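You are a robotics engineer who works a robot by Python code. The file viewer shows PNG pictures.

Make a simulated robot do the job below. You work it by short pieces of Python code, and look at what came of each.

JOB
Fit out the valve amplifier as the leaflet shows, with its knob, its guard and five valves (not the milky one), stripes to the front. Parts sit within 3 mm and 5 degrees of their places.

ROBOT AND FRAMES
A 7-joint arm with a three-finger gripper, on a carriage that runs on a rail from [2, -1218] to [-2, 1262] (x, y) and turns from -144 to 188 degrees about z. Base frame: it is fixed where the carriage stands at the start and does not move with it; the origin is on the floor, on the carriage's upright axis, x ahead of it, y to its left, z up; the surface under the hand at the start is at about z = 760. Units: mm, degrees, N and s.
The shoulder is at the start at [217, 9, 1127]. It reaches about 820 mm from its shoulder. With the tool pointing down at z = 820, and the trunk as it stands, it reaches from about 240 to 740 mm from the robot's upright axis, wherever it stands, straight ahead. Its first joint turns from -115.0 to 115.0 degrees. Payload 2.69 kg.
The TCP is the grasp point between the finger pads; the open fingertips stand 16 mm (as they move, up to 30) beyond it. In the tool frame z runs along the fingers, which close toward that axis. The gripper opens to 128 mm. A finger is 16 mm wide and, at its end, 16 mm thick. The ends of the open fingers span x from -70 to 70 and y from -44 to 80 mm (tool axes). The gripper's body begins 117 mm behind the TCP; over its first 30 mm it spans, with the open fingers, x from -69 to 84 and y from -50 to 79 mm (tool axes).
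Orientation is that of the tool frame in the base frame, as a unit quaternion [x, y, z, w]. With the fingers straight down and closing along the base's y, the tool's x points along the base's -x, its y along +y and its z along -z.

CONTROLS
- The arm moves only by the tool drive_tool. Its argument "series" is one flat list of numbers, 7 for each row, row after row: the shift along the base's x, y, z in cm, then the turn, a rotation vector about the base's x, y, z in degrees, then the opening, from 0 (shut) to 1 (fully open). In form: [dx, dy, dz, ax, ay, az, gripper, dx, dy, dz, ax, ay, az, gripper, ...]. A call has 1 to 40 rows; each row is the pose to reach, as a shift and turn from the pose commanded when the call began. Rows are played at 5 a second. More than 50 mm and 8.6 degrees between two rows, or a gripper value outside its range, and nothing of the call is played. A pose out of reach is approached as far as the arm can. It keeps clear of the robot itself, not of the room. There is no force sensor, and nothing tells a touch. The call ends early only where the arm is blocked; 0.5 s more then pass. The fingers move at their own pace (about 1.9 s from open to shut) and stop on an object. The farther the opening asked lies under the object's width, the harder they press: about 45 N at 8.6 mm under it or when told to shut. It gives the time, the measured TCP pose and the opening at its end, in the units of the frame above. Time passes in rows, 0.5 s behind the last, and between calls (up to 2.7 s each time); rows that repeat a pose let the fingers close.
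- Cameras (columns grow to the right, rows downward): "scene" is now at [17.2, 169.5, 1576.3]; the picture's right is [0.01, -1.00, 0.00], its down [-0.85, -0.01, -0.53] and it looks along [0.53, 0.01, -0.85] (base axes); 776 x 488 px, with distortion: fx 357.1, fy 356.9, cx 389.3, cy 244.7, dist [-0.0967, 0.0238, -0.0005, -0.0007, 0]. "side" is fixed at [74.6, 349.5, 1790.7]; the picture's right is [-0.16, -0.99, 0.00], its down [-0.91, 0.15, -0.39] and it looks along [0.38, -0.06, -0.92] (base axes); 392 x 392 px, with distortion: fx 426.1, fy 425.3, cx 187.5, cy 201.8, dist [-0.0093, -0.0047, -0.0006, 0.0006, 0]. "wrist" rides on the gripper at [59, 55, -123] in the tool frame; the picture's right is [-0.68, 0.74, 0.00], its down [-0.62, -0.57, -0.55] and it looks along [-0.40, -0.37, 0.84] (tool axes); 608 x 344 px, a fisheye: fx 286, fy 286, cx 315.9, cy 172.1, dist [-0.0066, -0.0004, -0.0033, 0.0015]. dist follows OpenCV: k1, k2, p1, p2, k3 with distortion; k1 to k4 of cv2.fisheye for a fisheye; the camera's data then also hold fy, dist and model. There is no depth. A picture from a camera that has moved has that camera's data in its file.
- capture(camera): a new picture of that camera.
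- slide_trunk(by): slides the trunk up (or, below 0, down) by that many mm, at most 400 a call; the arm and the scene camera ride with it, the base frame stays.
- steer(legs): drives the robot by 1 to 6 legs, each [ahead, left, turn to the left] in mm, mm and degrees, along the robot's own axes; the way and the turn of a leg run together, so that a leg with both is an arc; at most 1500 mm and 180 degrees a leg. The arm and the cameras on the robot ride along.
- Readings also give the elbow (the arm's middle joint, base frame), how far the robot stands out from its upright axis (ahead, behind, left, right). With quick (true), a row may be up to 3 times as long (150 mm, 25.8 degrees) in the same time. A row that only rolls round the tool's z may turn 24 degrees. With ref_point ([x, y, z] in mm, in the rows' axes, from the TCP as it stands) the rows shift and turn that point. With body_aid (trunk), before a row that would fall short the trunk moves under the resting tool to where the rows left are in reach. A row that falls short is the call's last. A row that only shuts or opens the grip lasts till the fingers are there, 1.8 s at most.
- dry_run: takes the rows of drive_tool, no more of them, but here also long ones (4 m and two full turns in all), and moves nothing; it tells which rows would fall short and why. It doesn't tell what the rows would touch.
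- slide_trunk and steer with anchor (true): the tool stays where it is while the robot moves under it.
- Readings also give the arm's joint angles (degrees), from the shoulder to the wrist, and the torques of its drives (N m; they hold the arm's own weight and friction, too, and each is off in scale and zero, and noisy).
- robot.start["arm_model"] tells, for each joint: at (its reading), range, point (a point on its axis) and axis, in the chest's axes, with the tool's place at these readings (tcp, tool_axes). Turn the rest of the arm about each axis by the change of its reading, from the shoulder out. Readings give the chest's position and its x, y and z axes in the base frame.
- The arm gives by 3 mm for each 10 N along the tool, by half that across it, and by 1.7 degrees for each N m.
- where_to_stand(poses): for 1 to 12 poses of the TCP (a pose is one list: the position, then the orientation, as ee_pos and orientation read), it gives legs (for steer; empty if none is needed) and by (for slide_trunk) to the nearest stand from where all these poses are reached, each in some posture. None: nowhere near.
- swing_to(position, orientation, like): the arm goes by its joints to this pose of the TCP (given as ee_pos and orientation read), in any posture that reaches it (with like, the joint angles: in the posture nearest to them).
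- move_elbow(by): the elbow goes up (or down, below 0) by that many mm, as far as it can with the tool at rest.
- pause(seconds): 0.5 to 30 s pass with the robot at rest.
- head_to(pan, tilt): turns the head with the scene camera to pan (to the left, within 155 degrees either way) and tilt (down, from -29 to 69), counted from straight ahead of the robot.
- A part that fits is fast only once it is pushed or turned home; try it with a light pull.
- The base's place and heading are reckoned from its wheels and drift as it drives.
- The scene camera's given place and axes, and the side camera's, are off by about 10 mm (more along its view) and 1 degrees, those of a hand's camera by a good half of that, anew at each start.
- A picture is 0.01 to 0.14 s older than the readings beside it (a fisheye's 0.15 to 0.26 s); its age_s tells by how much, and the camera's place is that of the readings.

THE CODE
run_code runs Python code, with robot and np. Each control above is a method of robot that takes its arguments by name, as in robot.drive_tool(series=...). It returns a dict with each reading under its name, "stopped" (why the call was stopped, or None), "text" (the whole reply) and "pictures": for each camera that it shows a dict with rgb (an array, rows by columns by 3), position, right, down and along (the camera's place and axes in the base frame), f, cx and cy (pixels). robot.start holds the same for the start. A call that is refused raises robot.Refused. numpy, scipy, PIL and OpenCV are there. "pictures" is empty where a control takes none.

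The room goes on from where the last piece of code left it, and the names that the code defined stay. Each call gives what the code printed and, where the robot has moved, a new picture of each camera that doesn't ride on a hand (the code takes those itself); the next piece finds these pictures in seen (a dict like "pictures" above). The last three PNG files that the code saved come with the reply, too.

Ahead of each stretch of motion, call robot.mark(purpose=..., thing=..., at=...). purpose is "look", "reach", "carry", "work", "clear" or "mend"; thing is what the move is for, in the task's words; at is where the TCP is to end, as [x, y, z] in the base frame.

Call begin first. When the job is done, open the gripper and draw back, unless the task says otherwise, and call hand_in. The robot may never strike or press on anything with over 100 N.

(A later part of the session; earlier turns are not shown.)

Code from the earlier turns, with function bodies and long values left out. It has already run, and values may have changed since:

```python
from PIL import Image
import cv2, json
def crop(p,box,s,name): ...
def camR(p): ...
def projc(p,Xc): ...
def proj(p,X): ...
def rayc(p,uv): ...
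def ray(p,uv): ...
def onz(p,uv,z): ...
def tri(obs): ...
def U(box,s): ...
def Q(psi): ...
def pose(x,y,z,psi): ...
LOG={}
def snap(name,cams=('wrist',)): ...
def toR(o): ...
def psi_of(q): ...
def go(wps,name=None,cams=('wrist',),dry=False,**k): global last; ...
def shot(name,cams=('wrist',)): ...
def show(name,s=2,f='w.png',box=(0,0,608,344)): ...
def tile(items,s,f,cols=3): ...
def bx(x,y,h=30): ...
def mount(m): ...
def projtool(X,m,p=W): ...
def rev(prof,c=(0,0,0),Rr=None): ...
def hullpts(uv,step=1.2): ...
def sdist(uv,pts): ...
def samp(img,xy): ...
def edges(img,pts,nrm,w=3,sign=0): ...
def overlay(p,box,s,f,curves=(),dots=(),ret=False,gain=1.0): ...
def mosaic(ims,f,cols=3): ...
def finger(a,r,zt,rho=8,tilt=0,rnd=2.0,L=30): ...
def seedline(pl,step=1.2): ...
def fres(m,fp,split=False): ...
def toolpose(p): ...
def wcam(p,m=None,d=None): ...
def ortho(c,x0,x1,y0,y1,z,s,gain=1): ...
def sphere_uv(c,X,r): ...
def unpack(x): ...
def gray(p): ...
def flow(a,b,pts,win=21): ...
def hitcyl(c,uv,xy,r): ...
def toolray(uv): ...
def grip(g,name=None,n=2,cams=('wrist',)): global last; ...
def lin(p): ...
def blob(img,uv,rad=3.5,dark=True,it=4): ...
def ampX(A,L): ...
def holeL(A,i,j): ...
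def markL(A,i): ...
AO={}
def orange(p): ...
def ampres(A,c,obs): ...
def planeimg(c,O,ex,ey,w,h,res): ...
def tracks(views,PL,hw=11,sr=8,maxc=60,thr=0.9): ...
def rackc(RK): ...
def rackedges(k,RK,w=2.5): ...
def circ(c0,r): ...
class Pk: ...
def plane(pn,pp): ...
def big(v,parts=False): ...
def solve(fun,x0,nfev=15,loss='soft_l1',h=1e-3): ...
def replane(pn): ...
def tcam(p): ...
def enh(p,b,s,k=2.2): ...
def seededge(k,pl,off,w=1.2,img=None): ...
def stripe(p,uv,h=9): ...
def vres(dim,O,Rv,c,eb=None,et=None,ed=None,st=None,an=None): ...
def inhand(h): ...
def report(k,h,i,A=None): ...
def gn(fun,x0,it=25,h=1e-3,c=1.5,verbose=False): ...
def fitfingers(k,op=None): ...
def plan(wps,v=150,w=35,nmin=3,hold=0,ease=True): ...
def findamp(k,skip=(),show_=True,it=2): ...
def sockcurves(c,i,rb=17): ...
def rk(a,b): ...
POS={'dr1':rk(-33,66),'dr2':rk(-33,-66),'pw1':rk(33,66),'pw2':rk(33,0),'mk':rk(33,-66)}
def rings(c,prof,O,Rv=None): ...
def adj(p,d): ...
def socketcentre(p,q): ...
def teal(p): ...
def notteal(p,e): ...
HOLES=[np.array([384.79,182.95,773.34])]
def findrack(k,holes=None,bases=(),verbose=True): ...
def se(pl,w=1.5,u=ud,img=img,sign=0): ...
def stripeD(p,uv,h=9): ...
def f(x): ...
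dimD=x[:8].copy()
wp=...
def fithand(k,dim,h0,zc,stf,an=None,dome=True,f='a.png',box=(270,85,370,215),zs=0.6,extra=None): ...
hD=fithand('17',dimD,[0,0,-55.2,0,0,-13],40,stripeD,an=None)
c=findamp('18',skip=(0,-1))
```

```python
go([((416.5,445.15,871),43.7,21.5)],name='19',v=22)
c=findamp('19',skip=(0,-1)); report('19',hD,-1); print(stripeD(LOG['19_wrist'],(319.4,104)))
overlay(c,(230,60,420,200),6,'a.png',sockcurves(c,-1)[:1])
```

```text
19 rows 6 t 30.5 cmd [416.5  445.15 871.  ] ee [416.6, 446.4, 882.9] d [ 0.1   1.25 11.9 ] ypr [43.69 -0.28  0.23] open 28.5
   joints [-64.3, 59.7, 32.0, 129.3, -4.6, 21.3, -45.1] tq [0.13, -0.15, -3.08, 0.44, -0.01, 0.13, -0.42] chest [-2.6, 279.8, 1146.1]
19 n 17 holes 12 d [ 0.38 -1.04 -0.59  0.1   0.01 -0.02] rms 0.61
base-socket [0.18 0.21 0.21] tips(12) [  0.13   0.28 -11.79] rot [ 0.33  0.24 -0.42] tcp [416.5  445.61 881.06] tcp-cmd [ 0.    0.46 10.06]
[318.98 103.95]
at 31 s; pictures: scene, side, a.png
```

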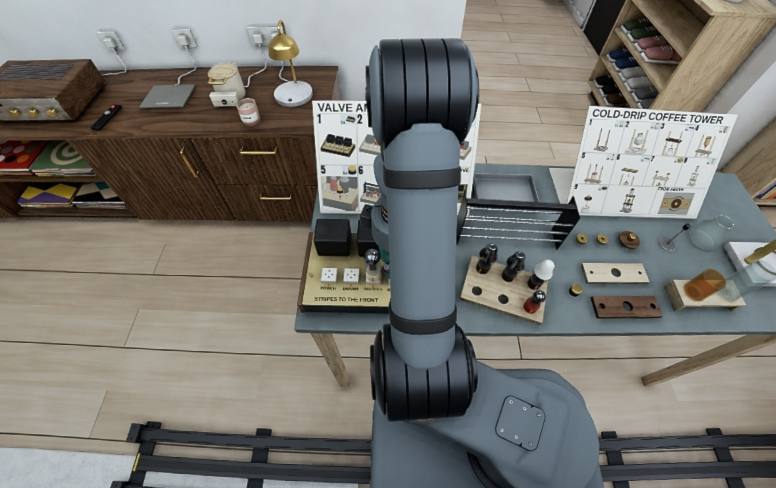

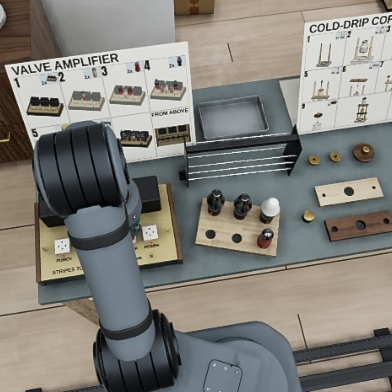

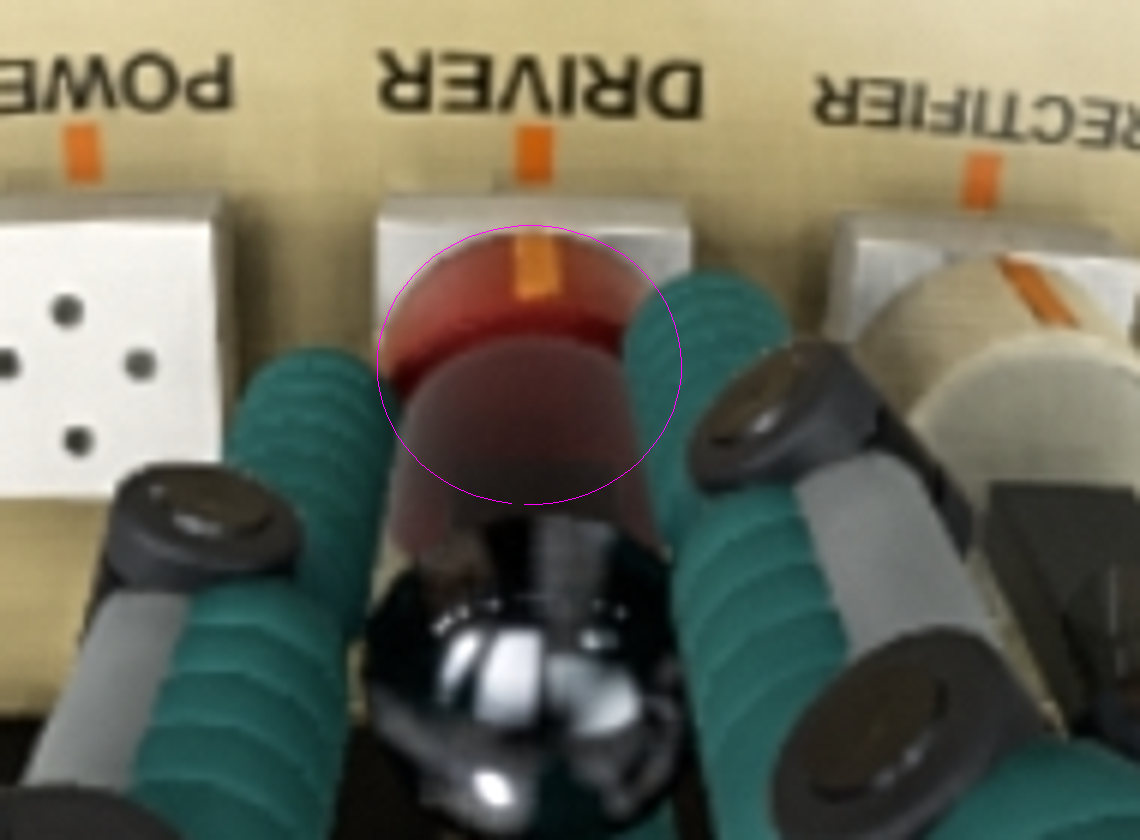

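```python
go([((416.5,445.15,883.0),43.7,21.5)],name='20',v=30)
c=findamp('20',skip=(0,-1)); dd,_=report('20',hD,-1)
if dd[2]<0.8:
    HOLES.append(np.array([405.9,245.5,773.34]))
    robot.mark(purpose='clear',thing='driver valve',at=[416.5,445,945])
    go([((416.5,445.15,882),43.7,40),((416.5,445.15,943),43.7,40)],name='21',v=130)
    robot.mark(purpose='reach',thing='driver valve',at=[364,121,830])
    wp=[((405,380,950),34,39),((368,150,925),-13,38),((363.3,120.9,885),-17,38,110),((363.3,120.9,829.7),-17,38,90)]
    go(wp,dry=True)
```

```text
20 rows 4 t 31.4 cmd [416.5  445.15 883.  ] ee [416.9, 446.5, 882.9] d [ 0.4   1.35 -0.1 ] ypr [43.69 -0.02  0.26] open 28.0
   joints [-64.2, 59.5, 31.5, 129.6, -4.9, 21.8, -45.1] tq [-0.18, -0.31, -14.23, -3.83, -0.05, 0.29, -0.28] chest [0.6, 279.1, 1145.5]
20 n 17 holes 12 d [-0.19 -0.84 -0.43  0.11 -0.   -0.03] rms 0.54
base-socket [0.19 0.23 0.19] tips(12) [  0.05   0.3  -11.81] rot [ 0.29  0.64 -0.43] tcp [416.89 445.67 881.03] tcp-cmd [ 0.39  0.52 -1.97]
21 rows 6 t 33.5 cmd [416.5  445.15 943.  ] ee [415.1, 445.5, 945.7] d [-1.4   0.35  2.7 ] ypr [43.69  0.04  0.11] open 40.1
   joints [-61.7, 56.1, 19.6, 128.5, -9.2, 36.9, -47.8] tq [0.02, 0.41, -11.04, -3.86, -0.03, 0.16, -0.37] chest [0.2, 279.1, 1145.9]
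18 every row is in reach
at 34 s; pictures: scene, side
```

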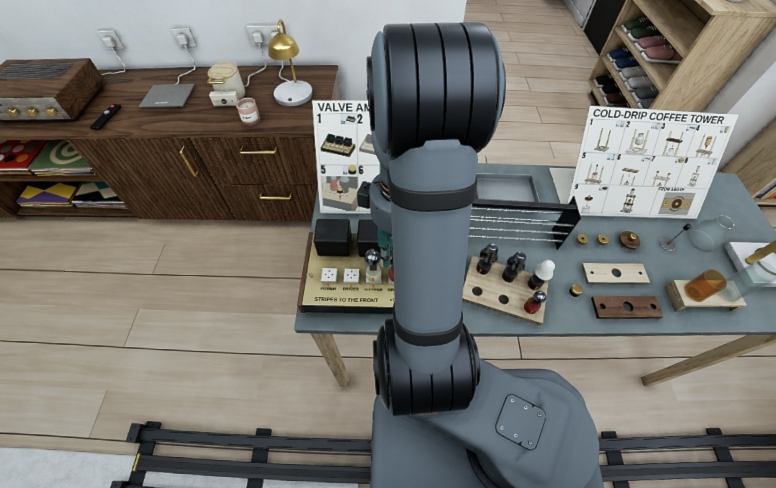

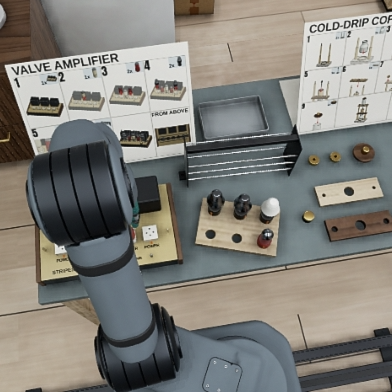

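```python
go(wp,name='22',v=200,w=42)
c,es=findrack('22')
overlay(c,(200,20,450,260),4,'a.png',rings(c,[(16.8,0),(16.8,23)],POS['dr2'])+[sphere_uv(c,POS['dr2']+[0,0,61.85],14.1)],es); show('22')
```

```text
22 rows 17 t 37.2 cmd [363.3 120.9 829.7] ee [363.2, 121.8, 829.9] d [-0.1  0.9  0.2] ypr [-17.14  -0.21  -0.15] open 38.3
   joints [-34.6, 89.5, 43.4, 125.7, -2.4, 12.4, -41.6] tq [-1.41, 0.27, -13.48, -2.28, -0.02, 0.01, -0.23] chest [0.7, 280.0, 1149.2]
22 rack d [-0.49 -1.2  -0.4   0.05 -0.05 -0.02] sd [0.13 0.15 0.27] n [98] [(0, 43), (1, 38), (2, 16), (3, 15)] med 0.27 tcp [362.42 120.51 829.48] cmd [363.3 120.9 829.7]
at 37 s; pictures: scene, side, a.png, w.png
```

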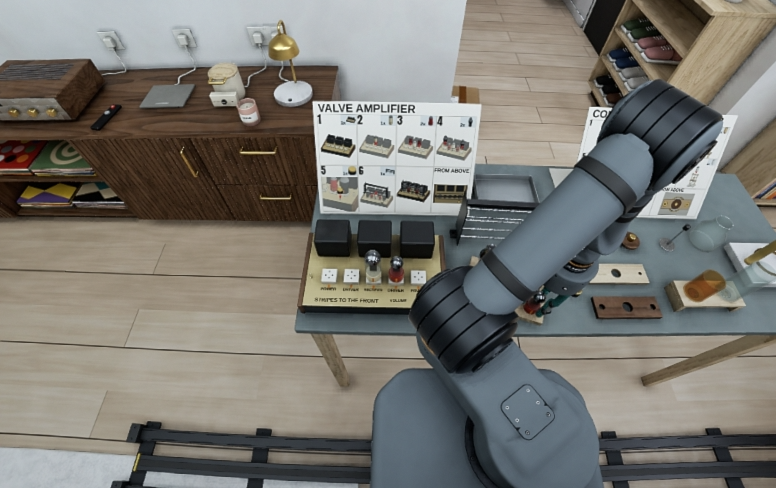

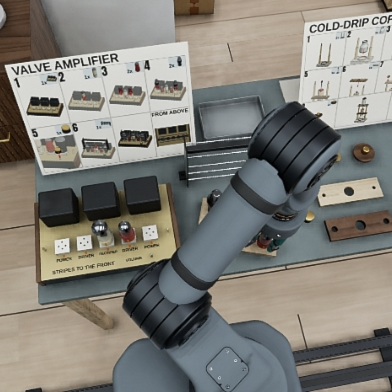

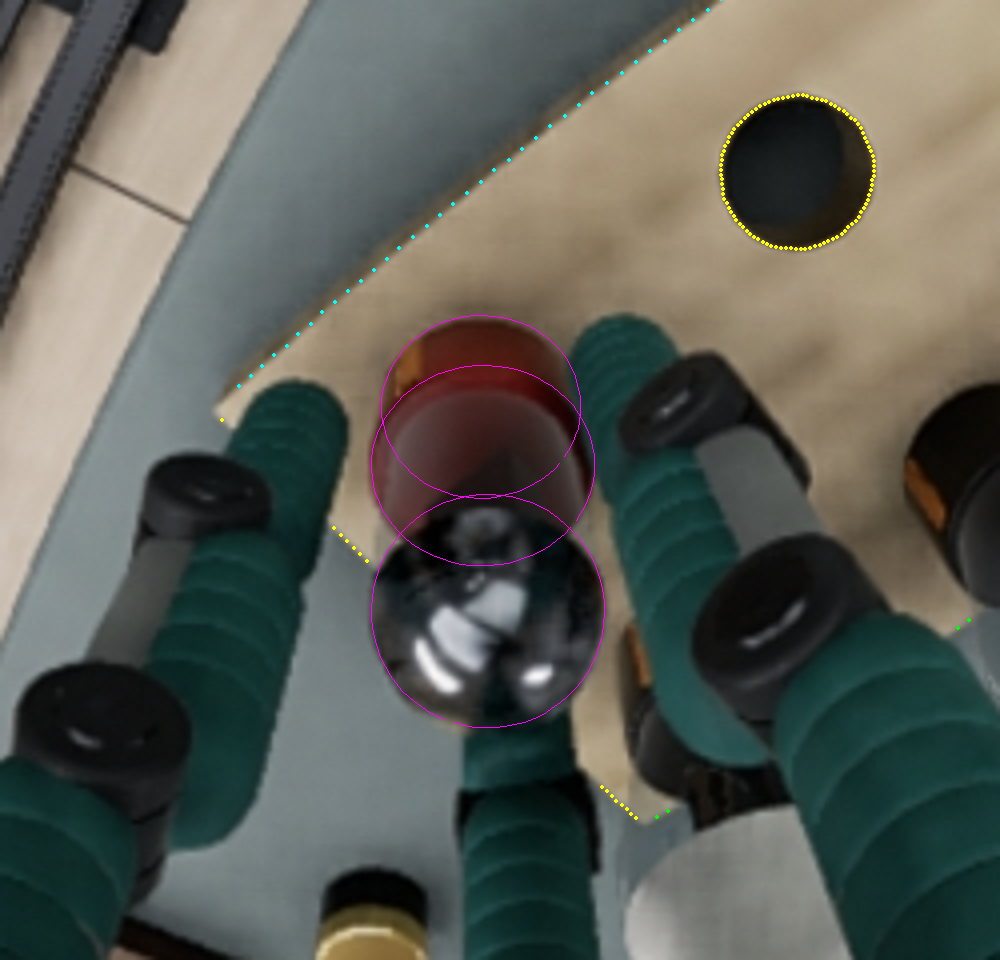

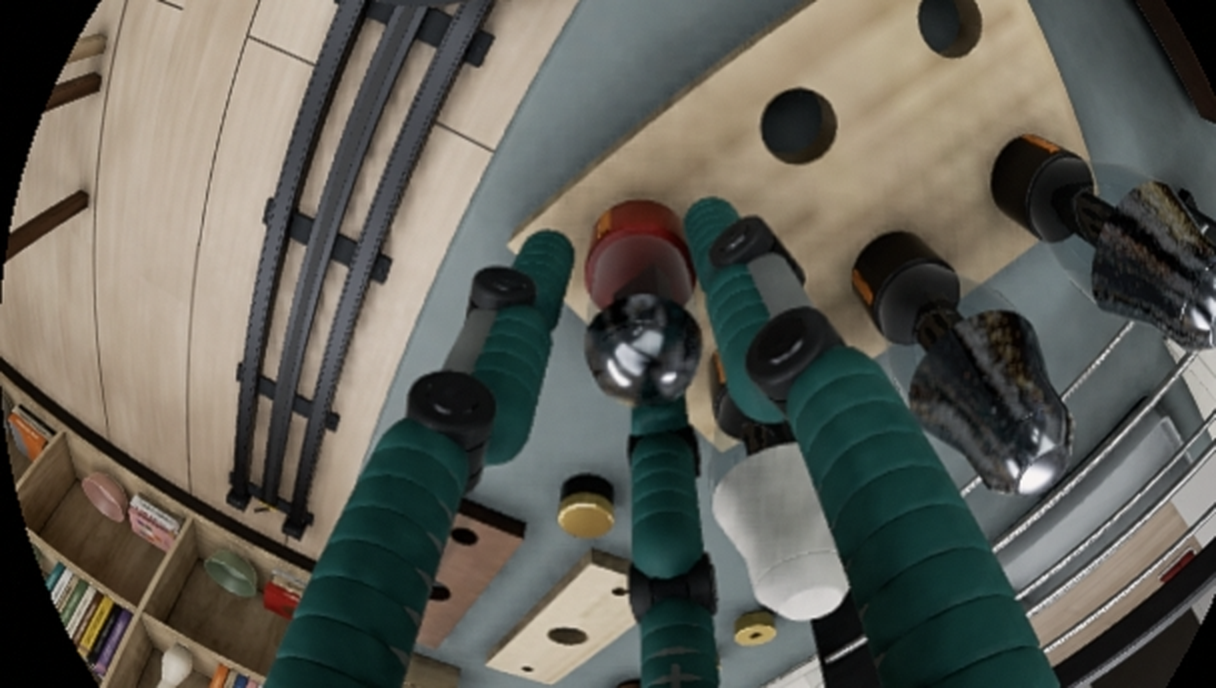

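```python
p=LOG['22_wrist']; st=stripeD(p,(301.5,112),7); print(st,hitcyl(c,st,POS['dr2'],17.1))
go([((364.4,121.0,829.7),-17,21.5)],name='23',nmin=3)
c,es=findrack('23')
ims=[overlay(wcam(LOG[k+'_wrist']),(280,85,360,210),7,None,rings(wcam(LOG[k+'_wrist']),[(16.8,0),(16.8,23)],POS['dr2']),ret=True,gain=1.6) for k in ('22','23')]; mosaic(ims,'a.png',2)
```

```text
[301.72 110.77] (np.float64(163.25534734008423), np.float64(784.9835889468652))
23 rows 4 t 38.8 cmd [364.4 121.  829.7] ee [366.5, 121.7, 829.5] d [ 2.1  0.7 -0.2] ypr [-17.14  -0.32  -0.16] open 28.1
   joints [-34.7, 89.4, 43.4, 125.6, -2.3, 12.4, -41.4] tq [-0.45, 0.12, -13.76, -2.21, -0.05, 0.08, -0.27] chest [0.7, 280.0, 1149.2]
23 rack d [-1.52 -0.72 -0.76  0.02 -0.01 -0.04] sd [0.13 0.15 0.27] n [99] [(0, 42), (1, 37), (2, 20), (3, 11)] med 0.26 tcp [364.5  121.61 828.77] cmd [364.4 121.  829.7]
at 39 s; pictures: scene, side, a.png
```

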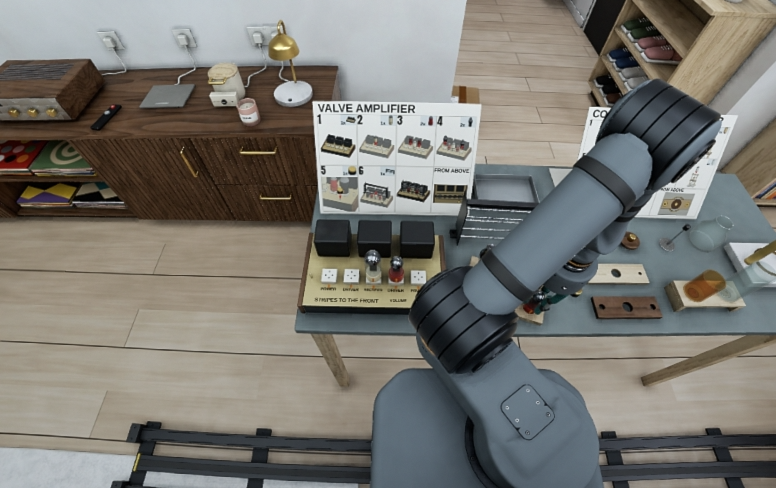

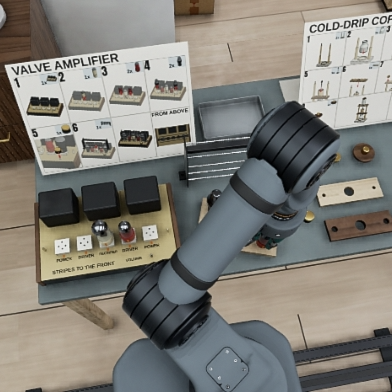

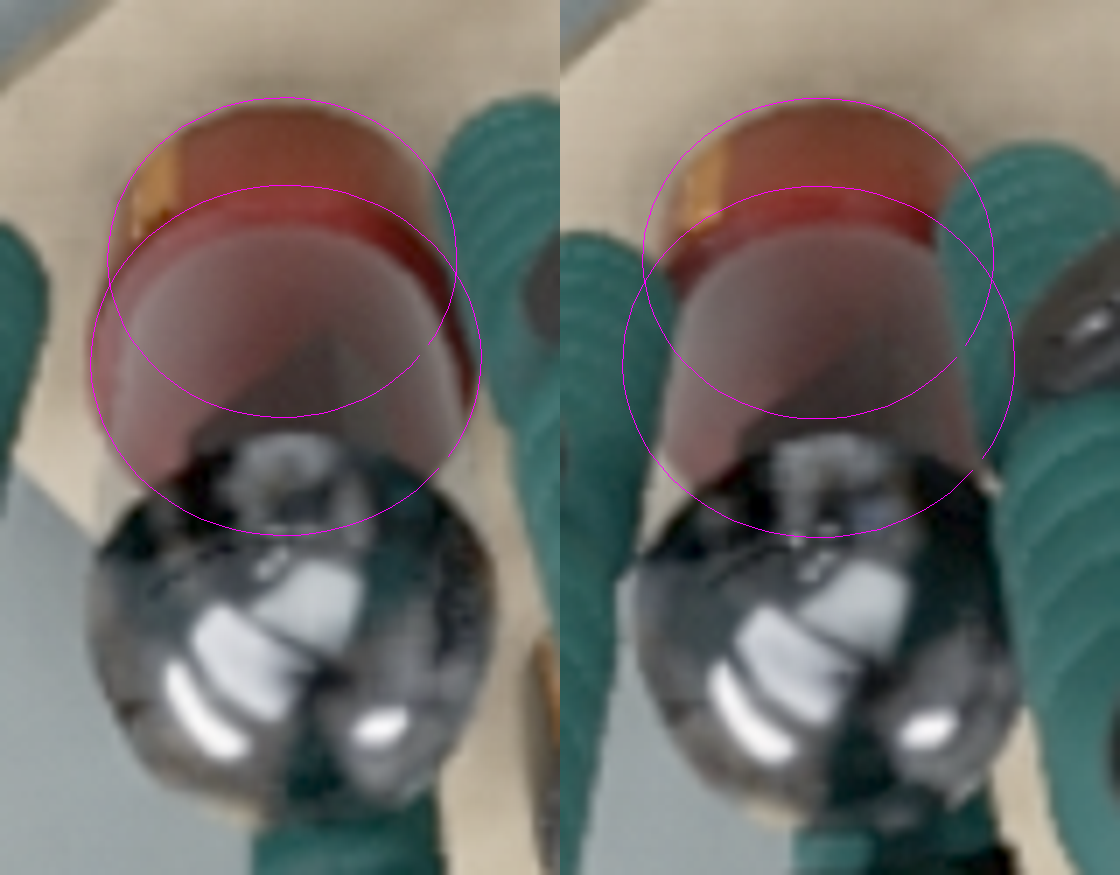

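```python
robot.mark(purpose='carry',thing='driver valve',at=[416,549.5,897])
wp=[((364.4,121,865),-17,21.5,80),((367,150,935),-16,21.5),((392,380,1000),-7,21.5),((410,505,1006),-1.5,21.5),((416,547,985),0,21.5,130),((416.3,549.2,945),0,21.5,110),((416.3,549.2,898),0,21.5,80)]
go(wp,dry=True)
go(wp,name='24',v=200)
c=findamp('24',skip=(0,-1,1))
overlay(c,(100,0,500,260),3.5,'b.png',sockcurves(c,1)[:1],[np.array([o[3] for o in AO['24']])])
hD2=fithand('24',dimD,[0,0,-55.4,0,0,30],40,lambda p,q:stripeD(p,q,7))
report('24',hD2,1)
```

```text
26 every row is in reach
24 rows 22 t 43.4 cmd [416.3 549.2 898. ] ee [417.6, 549.5, 898.2] d [1.3 0.3 0.2] ypr [-0.23 -0.    0.23] open 28.1
   joints [-73.6, 52.7, 34.2, 116.8, -8.2, 33.5, 12.3] tq [-1.57, 0.18, -14.13, -3.77, 0.05, 0.02, -0.26] chest [0.4, 280.1, 1147.7]
24 n 10 holes 5 d [ 0.43  0.15  0.13  0.   -0.02  0.07] rms 0.26
inhand [  0.2   -0.31 -54.86  -0.55   0.58  28.7 ] sd [0.13 0.1  0.41 0.17 0.23 0.45] stripe [300.19 111.14] n 48
base-socket [ 1.12  0.95 17.11] tips(12) [1.   0.93 5.11] rot [-0.09  0.57 -1.54] tcp [417.16 550.7  897.5 ] tcp-cmd [ 0.86  1.5  -0.5 ]
at 43 s; pictures: scene, side, b.png, a.png
```

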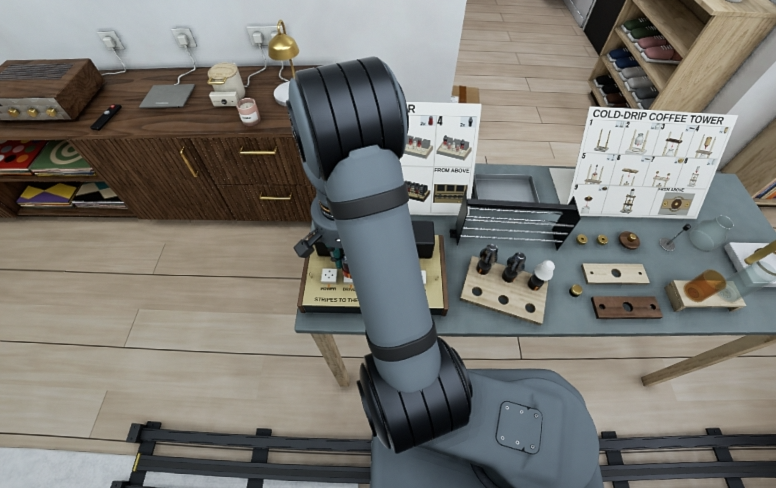

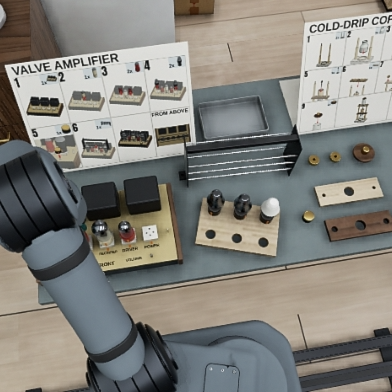

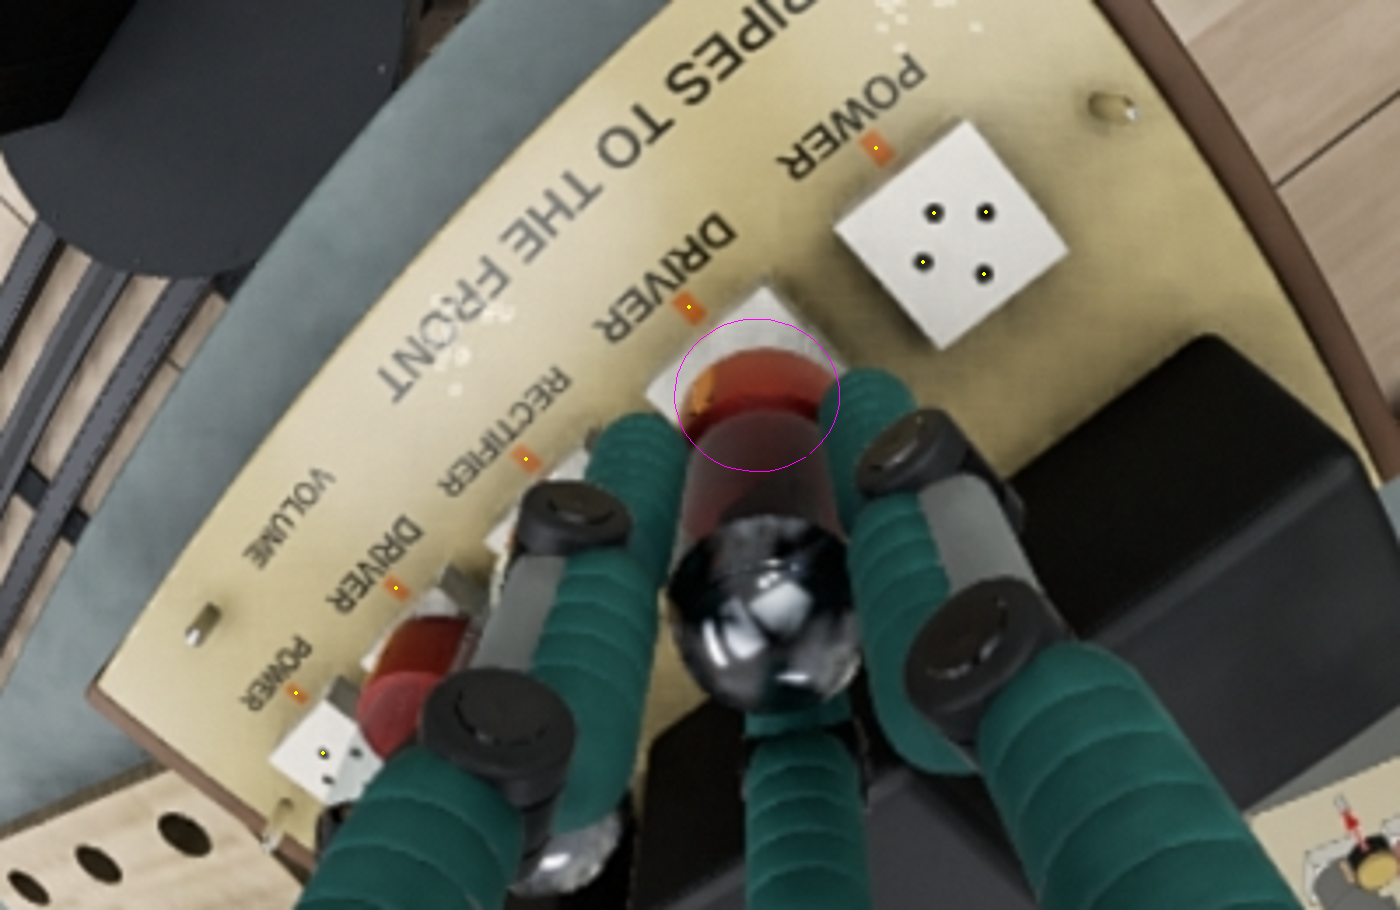

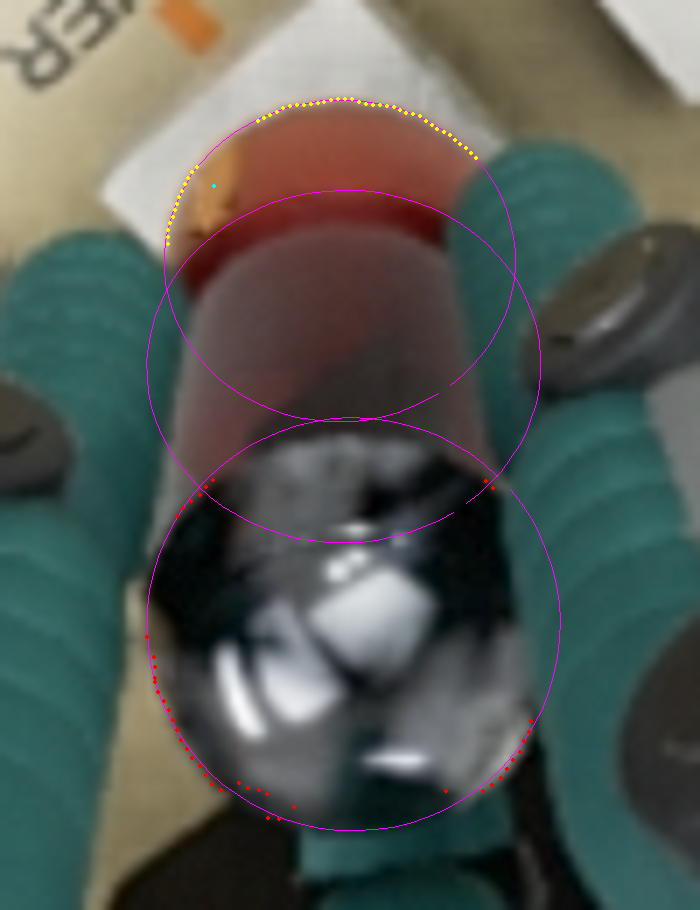

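```python
robot.mark(purpose='work',thing='driver valve',at=[415.3,548.3,881])
go([((415.3,548.25,894.5),1.3,21.5),((415.3,548.25,884.5),1.3,21.5)],name='25',v=22)
c=findamp('25',skip=(0,-1,1)); report('25',hD2,1); print(stripeD(LOG['25_wrist'],(300.2,111.1),7))
```

```text
25 rows 6 t 44.7 cmd [415.3  548.25 884.5 ] ee [416.2, 549.5, 887.6] d [0.9  1.25 3.1 ] ypr [ 1.15 -0.23  0.23] open 28.1
   joints [-73.8, 53.1, 35.7, 117.6, -7.3, 30.5, 11.3] tq [-1.42, 0.08, -11.25, -2.3, -0.02, 0.29, -0.28] chest [0.0, 280.0, 1147.7]
25 n 10 holes 5 d [ 0.3  -0.06 -0.71  0.29 -0.02  0.03] rms 0.4
base-socket [ 0.45 -0.51  5.85] tips(12) [ 0.38 -0.47 -6.15] rot [ 0.19  0.34 -0.2 ] tcp [416.27 548.96 886.24] tcp-cmd [0.97 0.71 1.74]
[300.42 110.97]
at 45 s; pictures: scene, side
```

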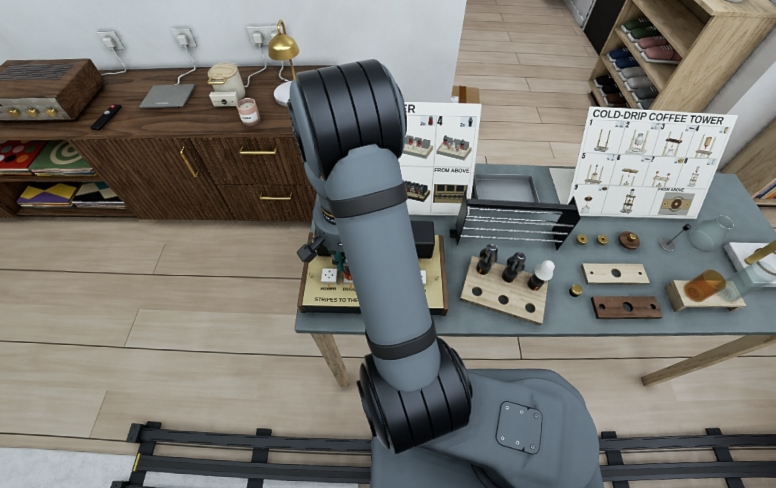

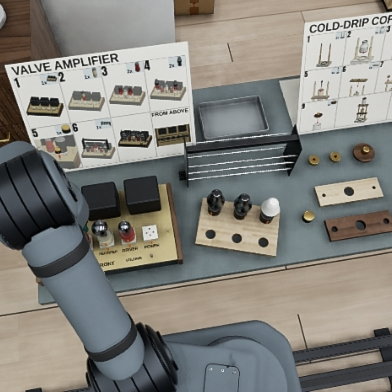

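```python
go([((415.3,548.35,871),1.3,21.5)],name='26',v=22)
c=findamp('26',skip=(0,-1,1)); report('26',hD2,1); print(stripeD(LOG['26_wrist'],(300.2,111.1),7))
overlay(c,(230,60,420,200),6,'a.png',sockcurves(c,1)[:1])
```

```text
26 rows 6 t 46.0 cmd [415.3  548.35 871.  ] ee [415.6, 549.7, 881.7] d [ 0.3   1.35 10.7 ] ypr [ 1.03 -0.46  0.12] open 28.1
   joints [-73.9, 53.1, 37.0, 117.3, -7.3, 29.2, 12.2] tq [-0.47, 0.05, -5.2, -0.38, -0.13, 0.24, -0.29] chest [-1.6, 279.2, 1147.9]
26 n 10 holes 5 d [ 0.38 -0.71 -1.21  0.11 -0.04  0.11] rms 0.51
base-socket [ 0.46 -0.38 -0.42] tips(12) [  0.43  -0.4  -12.42] rot [-0.08  0.15 -0.14] tcp [416.11 549.35 879.97] tcp-cmd [0.81 1.   8.97]
[300.18 110.66]
at 46 s; pictures: scene, side, a.png
```

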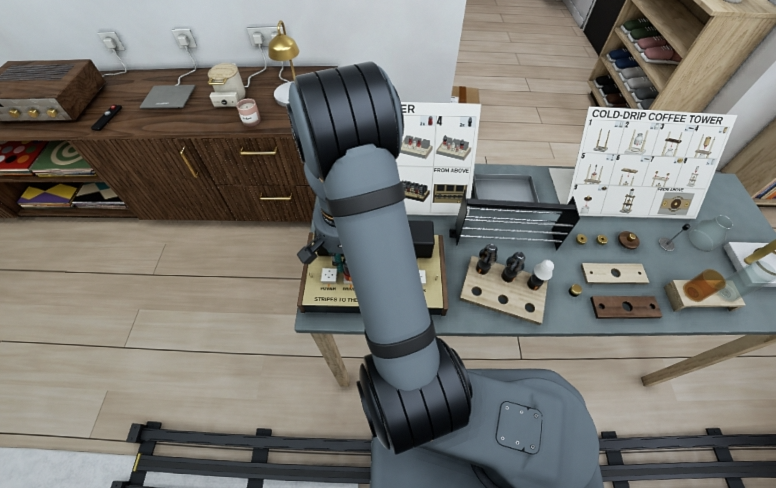

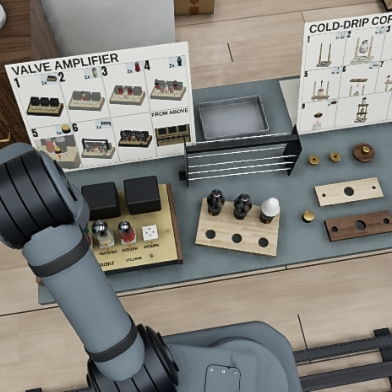

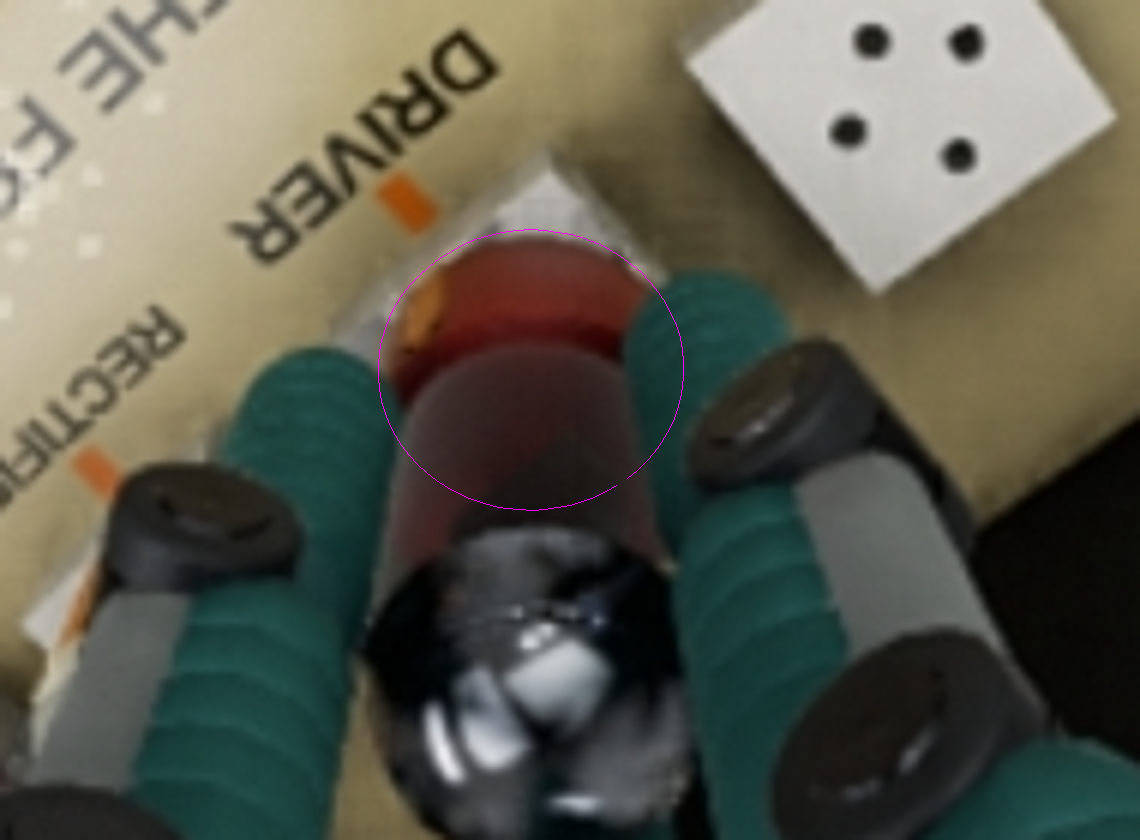

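```python
go([((415.3,548.35,882.2),1.3,21.5)],name='27',v=30)
c=findamp('27',skip=(0,-1,1)); dd,_=report('27',hD2,1)
HOLES.append(np.array([363.7,120.4,773.34]))
c=wcam(LOG['22_wrist'])
# unwrap: image on the vertical plane through the valve axis, facing the camera
def sideview(c,O,s=8,gain=1.5):
    v=O-c['position']; v[2]=0; v/=np.linalg.norm(v); ex=np.array([v[1],-v[0],0])
    xs=np.arange(-35,35,1/s); zs=np.arange(125,-20,-1/s); X_,Z_=np.meshgrid(xs,zs); uv=proj(c,O+X_.reshape(-1,1)*ex+Z_.reshape(-1,1)*[0,0,1]).astype(np.float32)
    o=cv2.remap(c['rgb'],uv[:,0].reshape(X_.shape),uv[:,1].reshape(X_.shape),cv2.INTER_CUBIC); return Image.fromarray((255*(o/255.)**(1/gain)).astype(np.uint8))
overlay(c,(415,60,608,260),7,'a.png',gain=1.5)
```

```text
27 rows 4 t 46.9 cmd [415.3  548.35 882.2 ] ee [415.8, 549.8, 881.7] d [ 0.5   1.45 -0.5 ] ypr [ 1.15 -0.23  0.12] open 28.1
   joints [-73.8, 53.0, 36.5, 117.7, -7.5, 29.5, 12.2] tq [-1.51, 0.15, -14.76, -3.08, 0.3, 0.56, -0.32] chest [0.6, 279.5, 1146.4]
27 n 10 holes 5 d [ 0.21 -0.54 -1.23  0.09 -0.05  0.07] rms 0.59
base-socket [ 0.41 -0.3  -0.25] tips(12) [  0.33  -0.34 -12.25] rot [-0.15  0.37 -0.13] tcp [416.27 549.49 880.14] tcp-cmd [ 0.97  1.14 -2.06]
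at 47 s; pictures: scene, side, a.png
```

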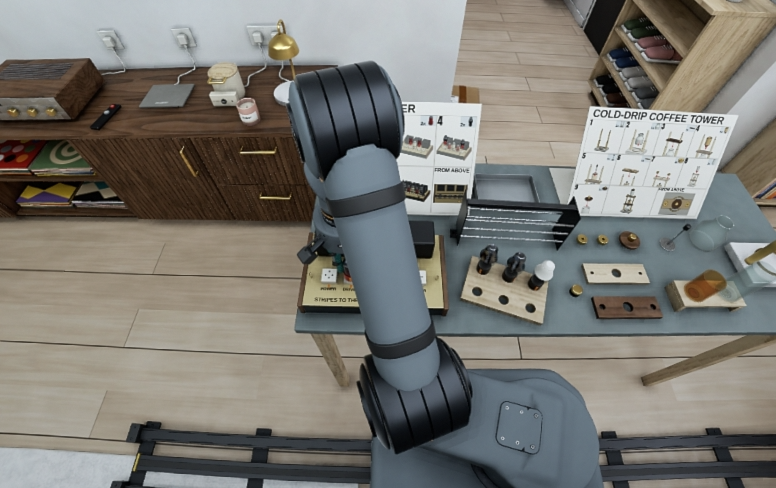

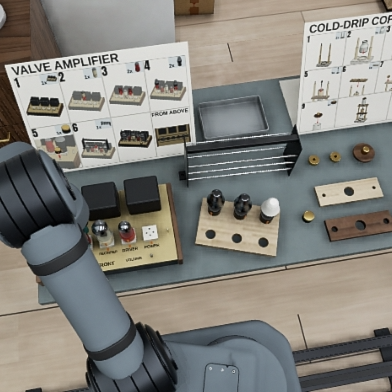

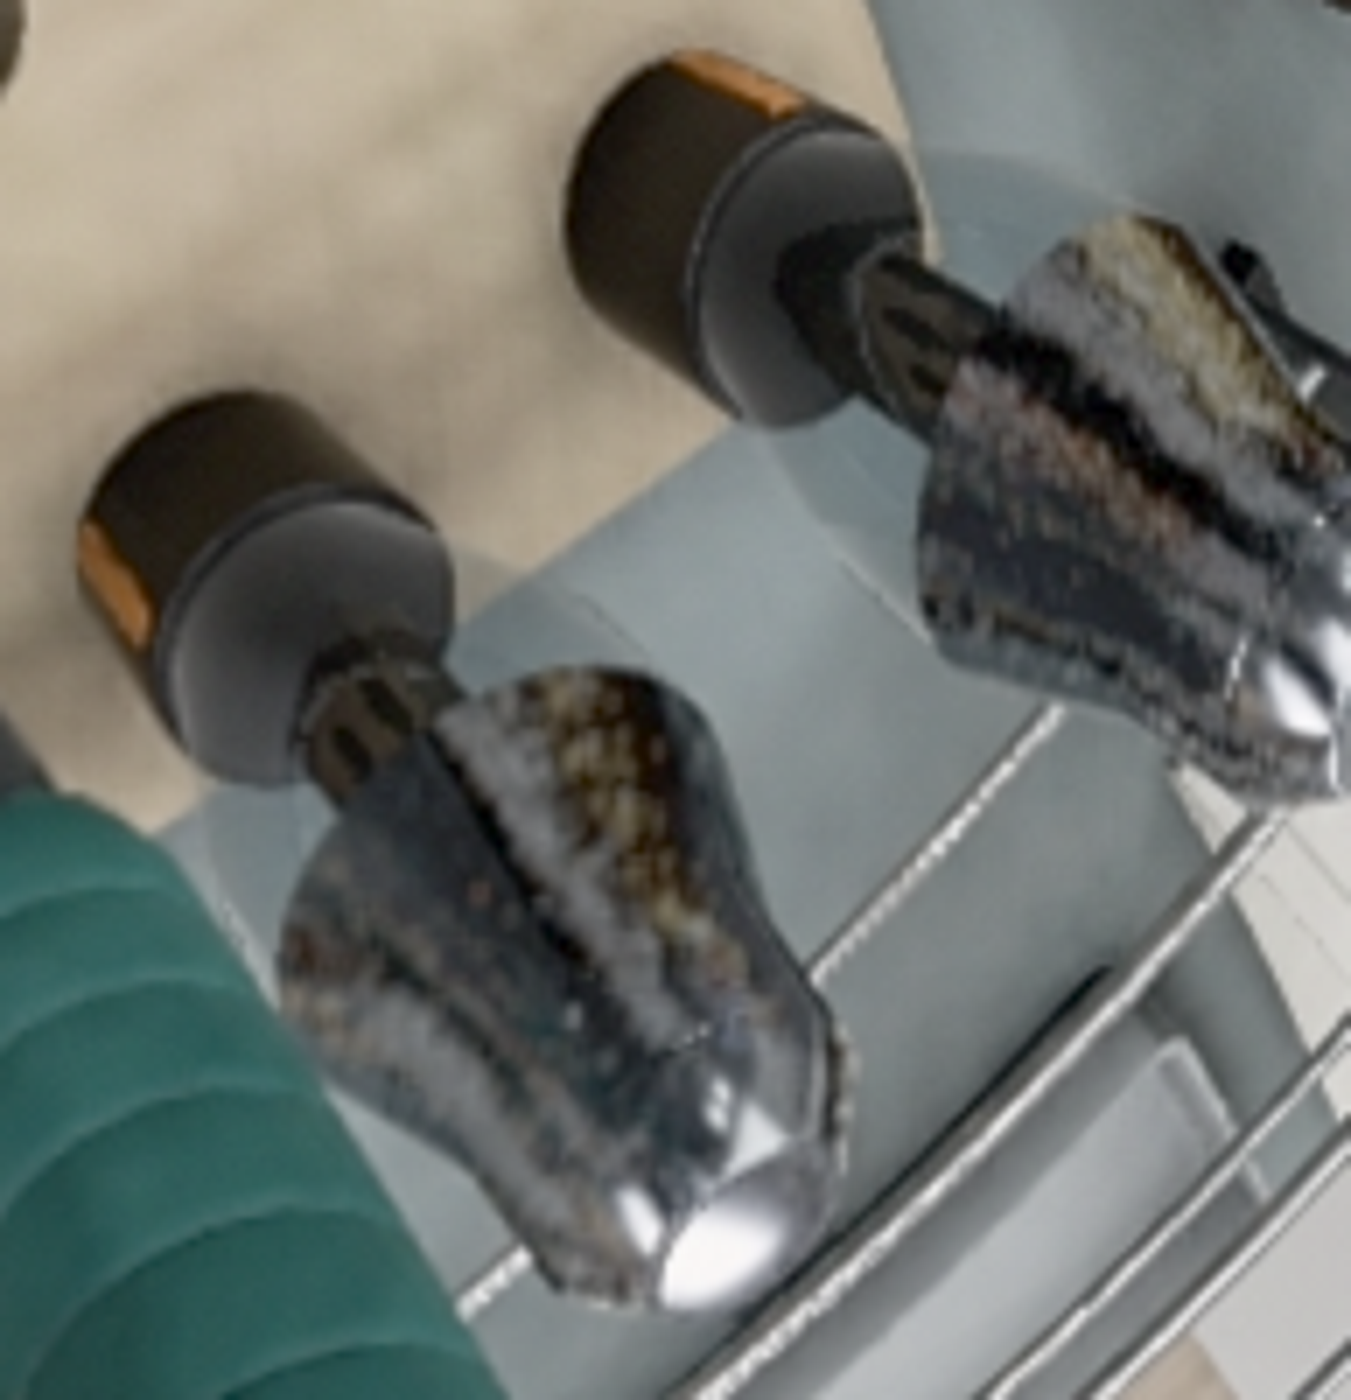

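```python
ua=U((415,60),7)
Lft=[(192,790),(197,840),(215,895),(245,950),(285,1020),(320,1065),(380,1110),(440,1150),(475,1185),(510,1240),(545,1285),(600,1305),(650,1310)]
Rgt=[(455,540),(510,558),(570,590),(630,640),(690,690),(718,735),(740,820),(760,910),(790,965),(825,1000),(850,1050),(856,1100),(845,1160)]
L1=[(755,440),(790,505),(850,565),(900,615),(945,660),(1030,692),(1110,715),(1150,738),(1200,775),(1250,800)]
R1=[(915,150),(980,150),(1050,170),(1120,205),(1180,230),(1230,290),(1280,370),(1320,430)]
zs=np.arange(20,108,3.)
def env(c,O,pts):
    v=ray(c,[ua(*q) for q in pts]); t=((O[2]+zs)[None,:]-c['position'][2])/v[:,2:3]
    d=np.hypot(c['position'][0]+t*v[:,0:1]-O[0],c['position'][1]+t*v[:,1:2]-O[1]); return d.min(0)
print(np.c_[zs,env(c,POS['pw2'],Lft),env(c,POS['pw2'],Rgt),env(c,POS['pw1'],L1),env(c,POS['pw1'],R1)])
img=c['rgb'].astype(float)
def fitbase(c,O,w=2,k=None):
    img=c['rgb'].astype(float); x=np.array([O[0],O[1],16.7,23.])
    for ww in (3,1.5):
        pts,n=hullpts(proj(c,rev([(x[2],0),(x[2],x[3])],(x[0],x[1],O[2]))),1.0); e,st=edges(img,pts,n,ww,sign=1); Oc=samp(img,e+2*n); e=e[(st>25)&(Oc[:,0]-Oc[:,2]>20)&(Oc[:,0]>90)&notteal(c,e)]
        x,sd,r=gn(lambda x:np.r_[sdist(proj(c,rev([(x[2],0),(x[2],x[3])],(x[0],x[1],O[2]))),e)/0.5,(x[3]-23)/1,(x[2]-16.8)/0.3],x)
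    return x,sd,len(e)
for k in ('22','15','4'):
    cc=wcam(LOG[k+'_wrist'])
    for n in ('pw1','pw2'):
        try: print(k,n,fitbase(cc,POS[n]))
        except Exception as ex: print(k,n,'-')
print(hitcyl(c,ua(113,585),POS['pw2'],17.1),hitcyl(c,ua(738,80),POS['pw1'],17.1))
```

```text
[[ 20.    20.74  19.01  19.58  20.71]
 [ 23.    19.56  18.01  18.32  19.  ]
 [ 26.    18.67  17.34  17.51  17.68]
 [ 29.    18.11  17.03  17.2   16.83]
 [ 32.    17.91  17.1   17.43  16.54]
 [ 35.    18.08  17.55  18.17  16.82]
 [ 38.    18.61  18.35  19.37  17.65]
 [ 41.    19.48  19.45  20.33  18.96]
 [ 44.    20.55  20.22  21.01  19.8 ]
 [ 47.    21.16  21.12  21.08  20.66]
 [ 50.    21.44  21.4   20.92  20.83]
 [ 53.    21.35  21.99  21.34  21.1 ]
 [ 56.    21.39  21.76  21.51  21.49]
 [ 59.    21.86  21.92  21.44  21.04]
 [ 62.    21.38  22.5   22.02  21.27]
 [ 65.    21.33  22.38  21.73  21.82]
 [ 68.    20.71  21.69  21.04  21.23]
 [ 71.    19.55  20.04  19.47  19.85]
 [ 74.    18.52  18.78  18.81  19.36]
 [ 77.    17.64  18.21  17.94  17.45]
 [ 80.    16.21  16.21  16.16  16.09]
 [ 83.    15.7   15.06  15.68  15.54]
 [ 86.    14.88  14.97  14.94  13.86]
 [ 89.    14.85  14.11  15.16  13.89]
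 [ 92.    14.66  14.23  14.39  15.62]
 [ 95.    14.65  14.4   14.4   18.6 ]
 [ 98.    13.33  13.73  12.97  22.32]
 [101.    10.78  11.62  13.94  26.47]
 [104.     8.46   9.06  16.9   30.88]
 [107.     9.03   9.18  21.03  35.46]]
22 pw1 (array([469.31, 224.83,  16.9 ,  22.66]), array([0.11, 0.06, 0.06, 0.65]), 103)
22 pw2 (array([448.15, 161.69,  16.84,  23.5 ]), array([0.11, 0.06, 0.07, 0.63]), 87)
15 pw1 (array([469.15, 224.15,  16.88,  23.11]), array([0.29, 0.27, 0.27, 0.49]), 43)
15 pw2 (array([447.72, 161.6 ,  16.49,  24.19]), array([0.18, 0.08, 0.13, 0.45]), 86)
4 pw1 (array([469.09, 224.61,  16.75,  22.92]), array([0.11, 0.06, 0.07, 0.35]), 112)
4 pw2 (array([447.98, 161.74,  16.76,  22.58]), array([0.31, 0.25, 0.28, 0.51]), 42)
(np.float64(213.0062287901819), np.float64(785.8240748418439)) (np.float64(140.8915812428605), np.float64(785.9310970906947))
at 47 s; pictures: none, as the robot has not moved
```

```python
POS['pw1']=np.array([469.15,224.6,773.34]); POS['pw2']=np.array([448.0,161.7,773.34])
robot.mark(purpose='clear',thing='driver valve',at=[415.3,548.3,965])
go([((415.3,548.35,881),1.3,40),((415.3,548.35,965),1.3,42)],name='28',v=140)
robot.mark(purpose='reach',thing='power valve',at=[469,224.5,845])
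wp=[((422,480,972),-2,48),((462,270,950),-13,55),((468.8,224.4,915),-14.5,55,120),((468.8,224.4,845),-14.5,55,90)]
go(wp,name='29',v=200)
c,es=findrack('29')
profP=[(16.8,0),(16.8,23),(21.5,50),(21.5,67),(14.5,86),(14.4,95),(7.5,104)]
overlay(c,(200,20,450,280),4,'a.png',rings(c,profP,POS['pw1']),es); show('28')
print(fitbase(c,POS['pw1']))
```

```text
28 rows 7 t 49.1 cmd [415.3  548.35 965.  ] ee [415.5, 549.4, 966.1] d [0.2  1.05 1.1 ] ypr [1.15 0.   0.23] open 41.9
   joints [-70.2, 48.7, 23.0, 115.5, -12.3, 48.2, 7.7] tq [-0.75, -0.13, -12.02, -4.9, 0.08, 0.03, -0.3] chest [-0.7, 281.1, 1146.0]
29 rows 16 t 52.6 cmd [468.8 224.4 845. ] ee [468.6, 224.3, 846.0] d [-0.2 -0.1  1. ] ypr [-14.25  -0.34  -0.04] open 54.3
   joints [-43.2, 72.3, 43.0, 116.7, -5.3, 23.2, -21.2] tq [-1.39, 0.17, -14.25, -2.82, 0.13, -0.01, -0.3] chest [-0.7, 281.0, 1146.1]
29 rack d [-0.05 -0.84 -1.4  -0.01 -0.09  0.02] sd [0.18 0.15 0.34] n [81, 96, 65] [(0, 61), (2, 8), (3, 47)] med 0.22 tcp [467.82 223.41 844.02] cmd [468.8 224.4 845. ]
(array([468.47, 224.32,  16.81,  23.  ]), array([0.14, 0.12, 0.12, 1.  ]), 61)
at 53 s; pictures: scene, side, a.png, w.png
```

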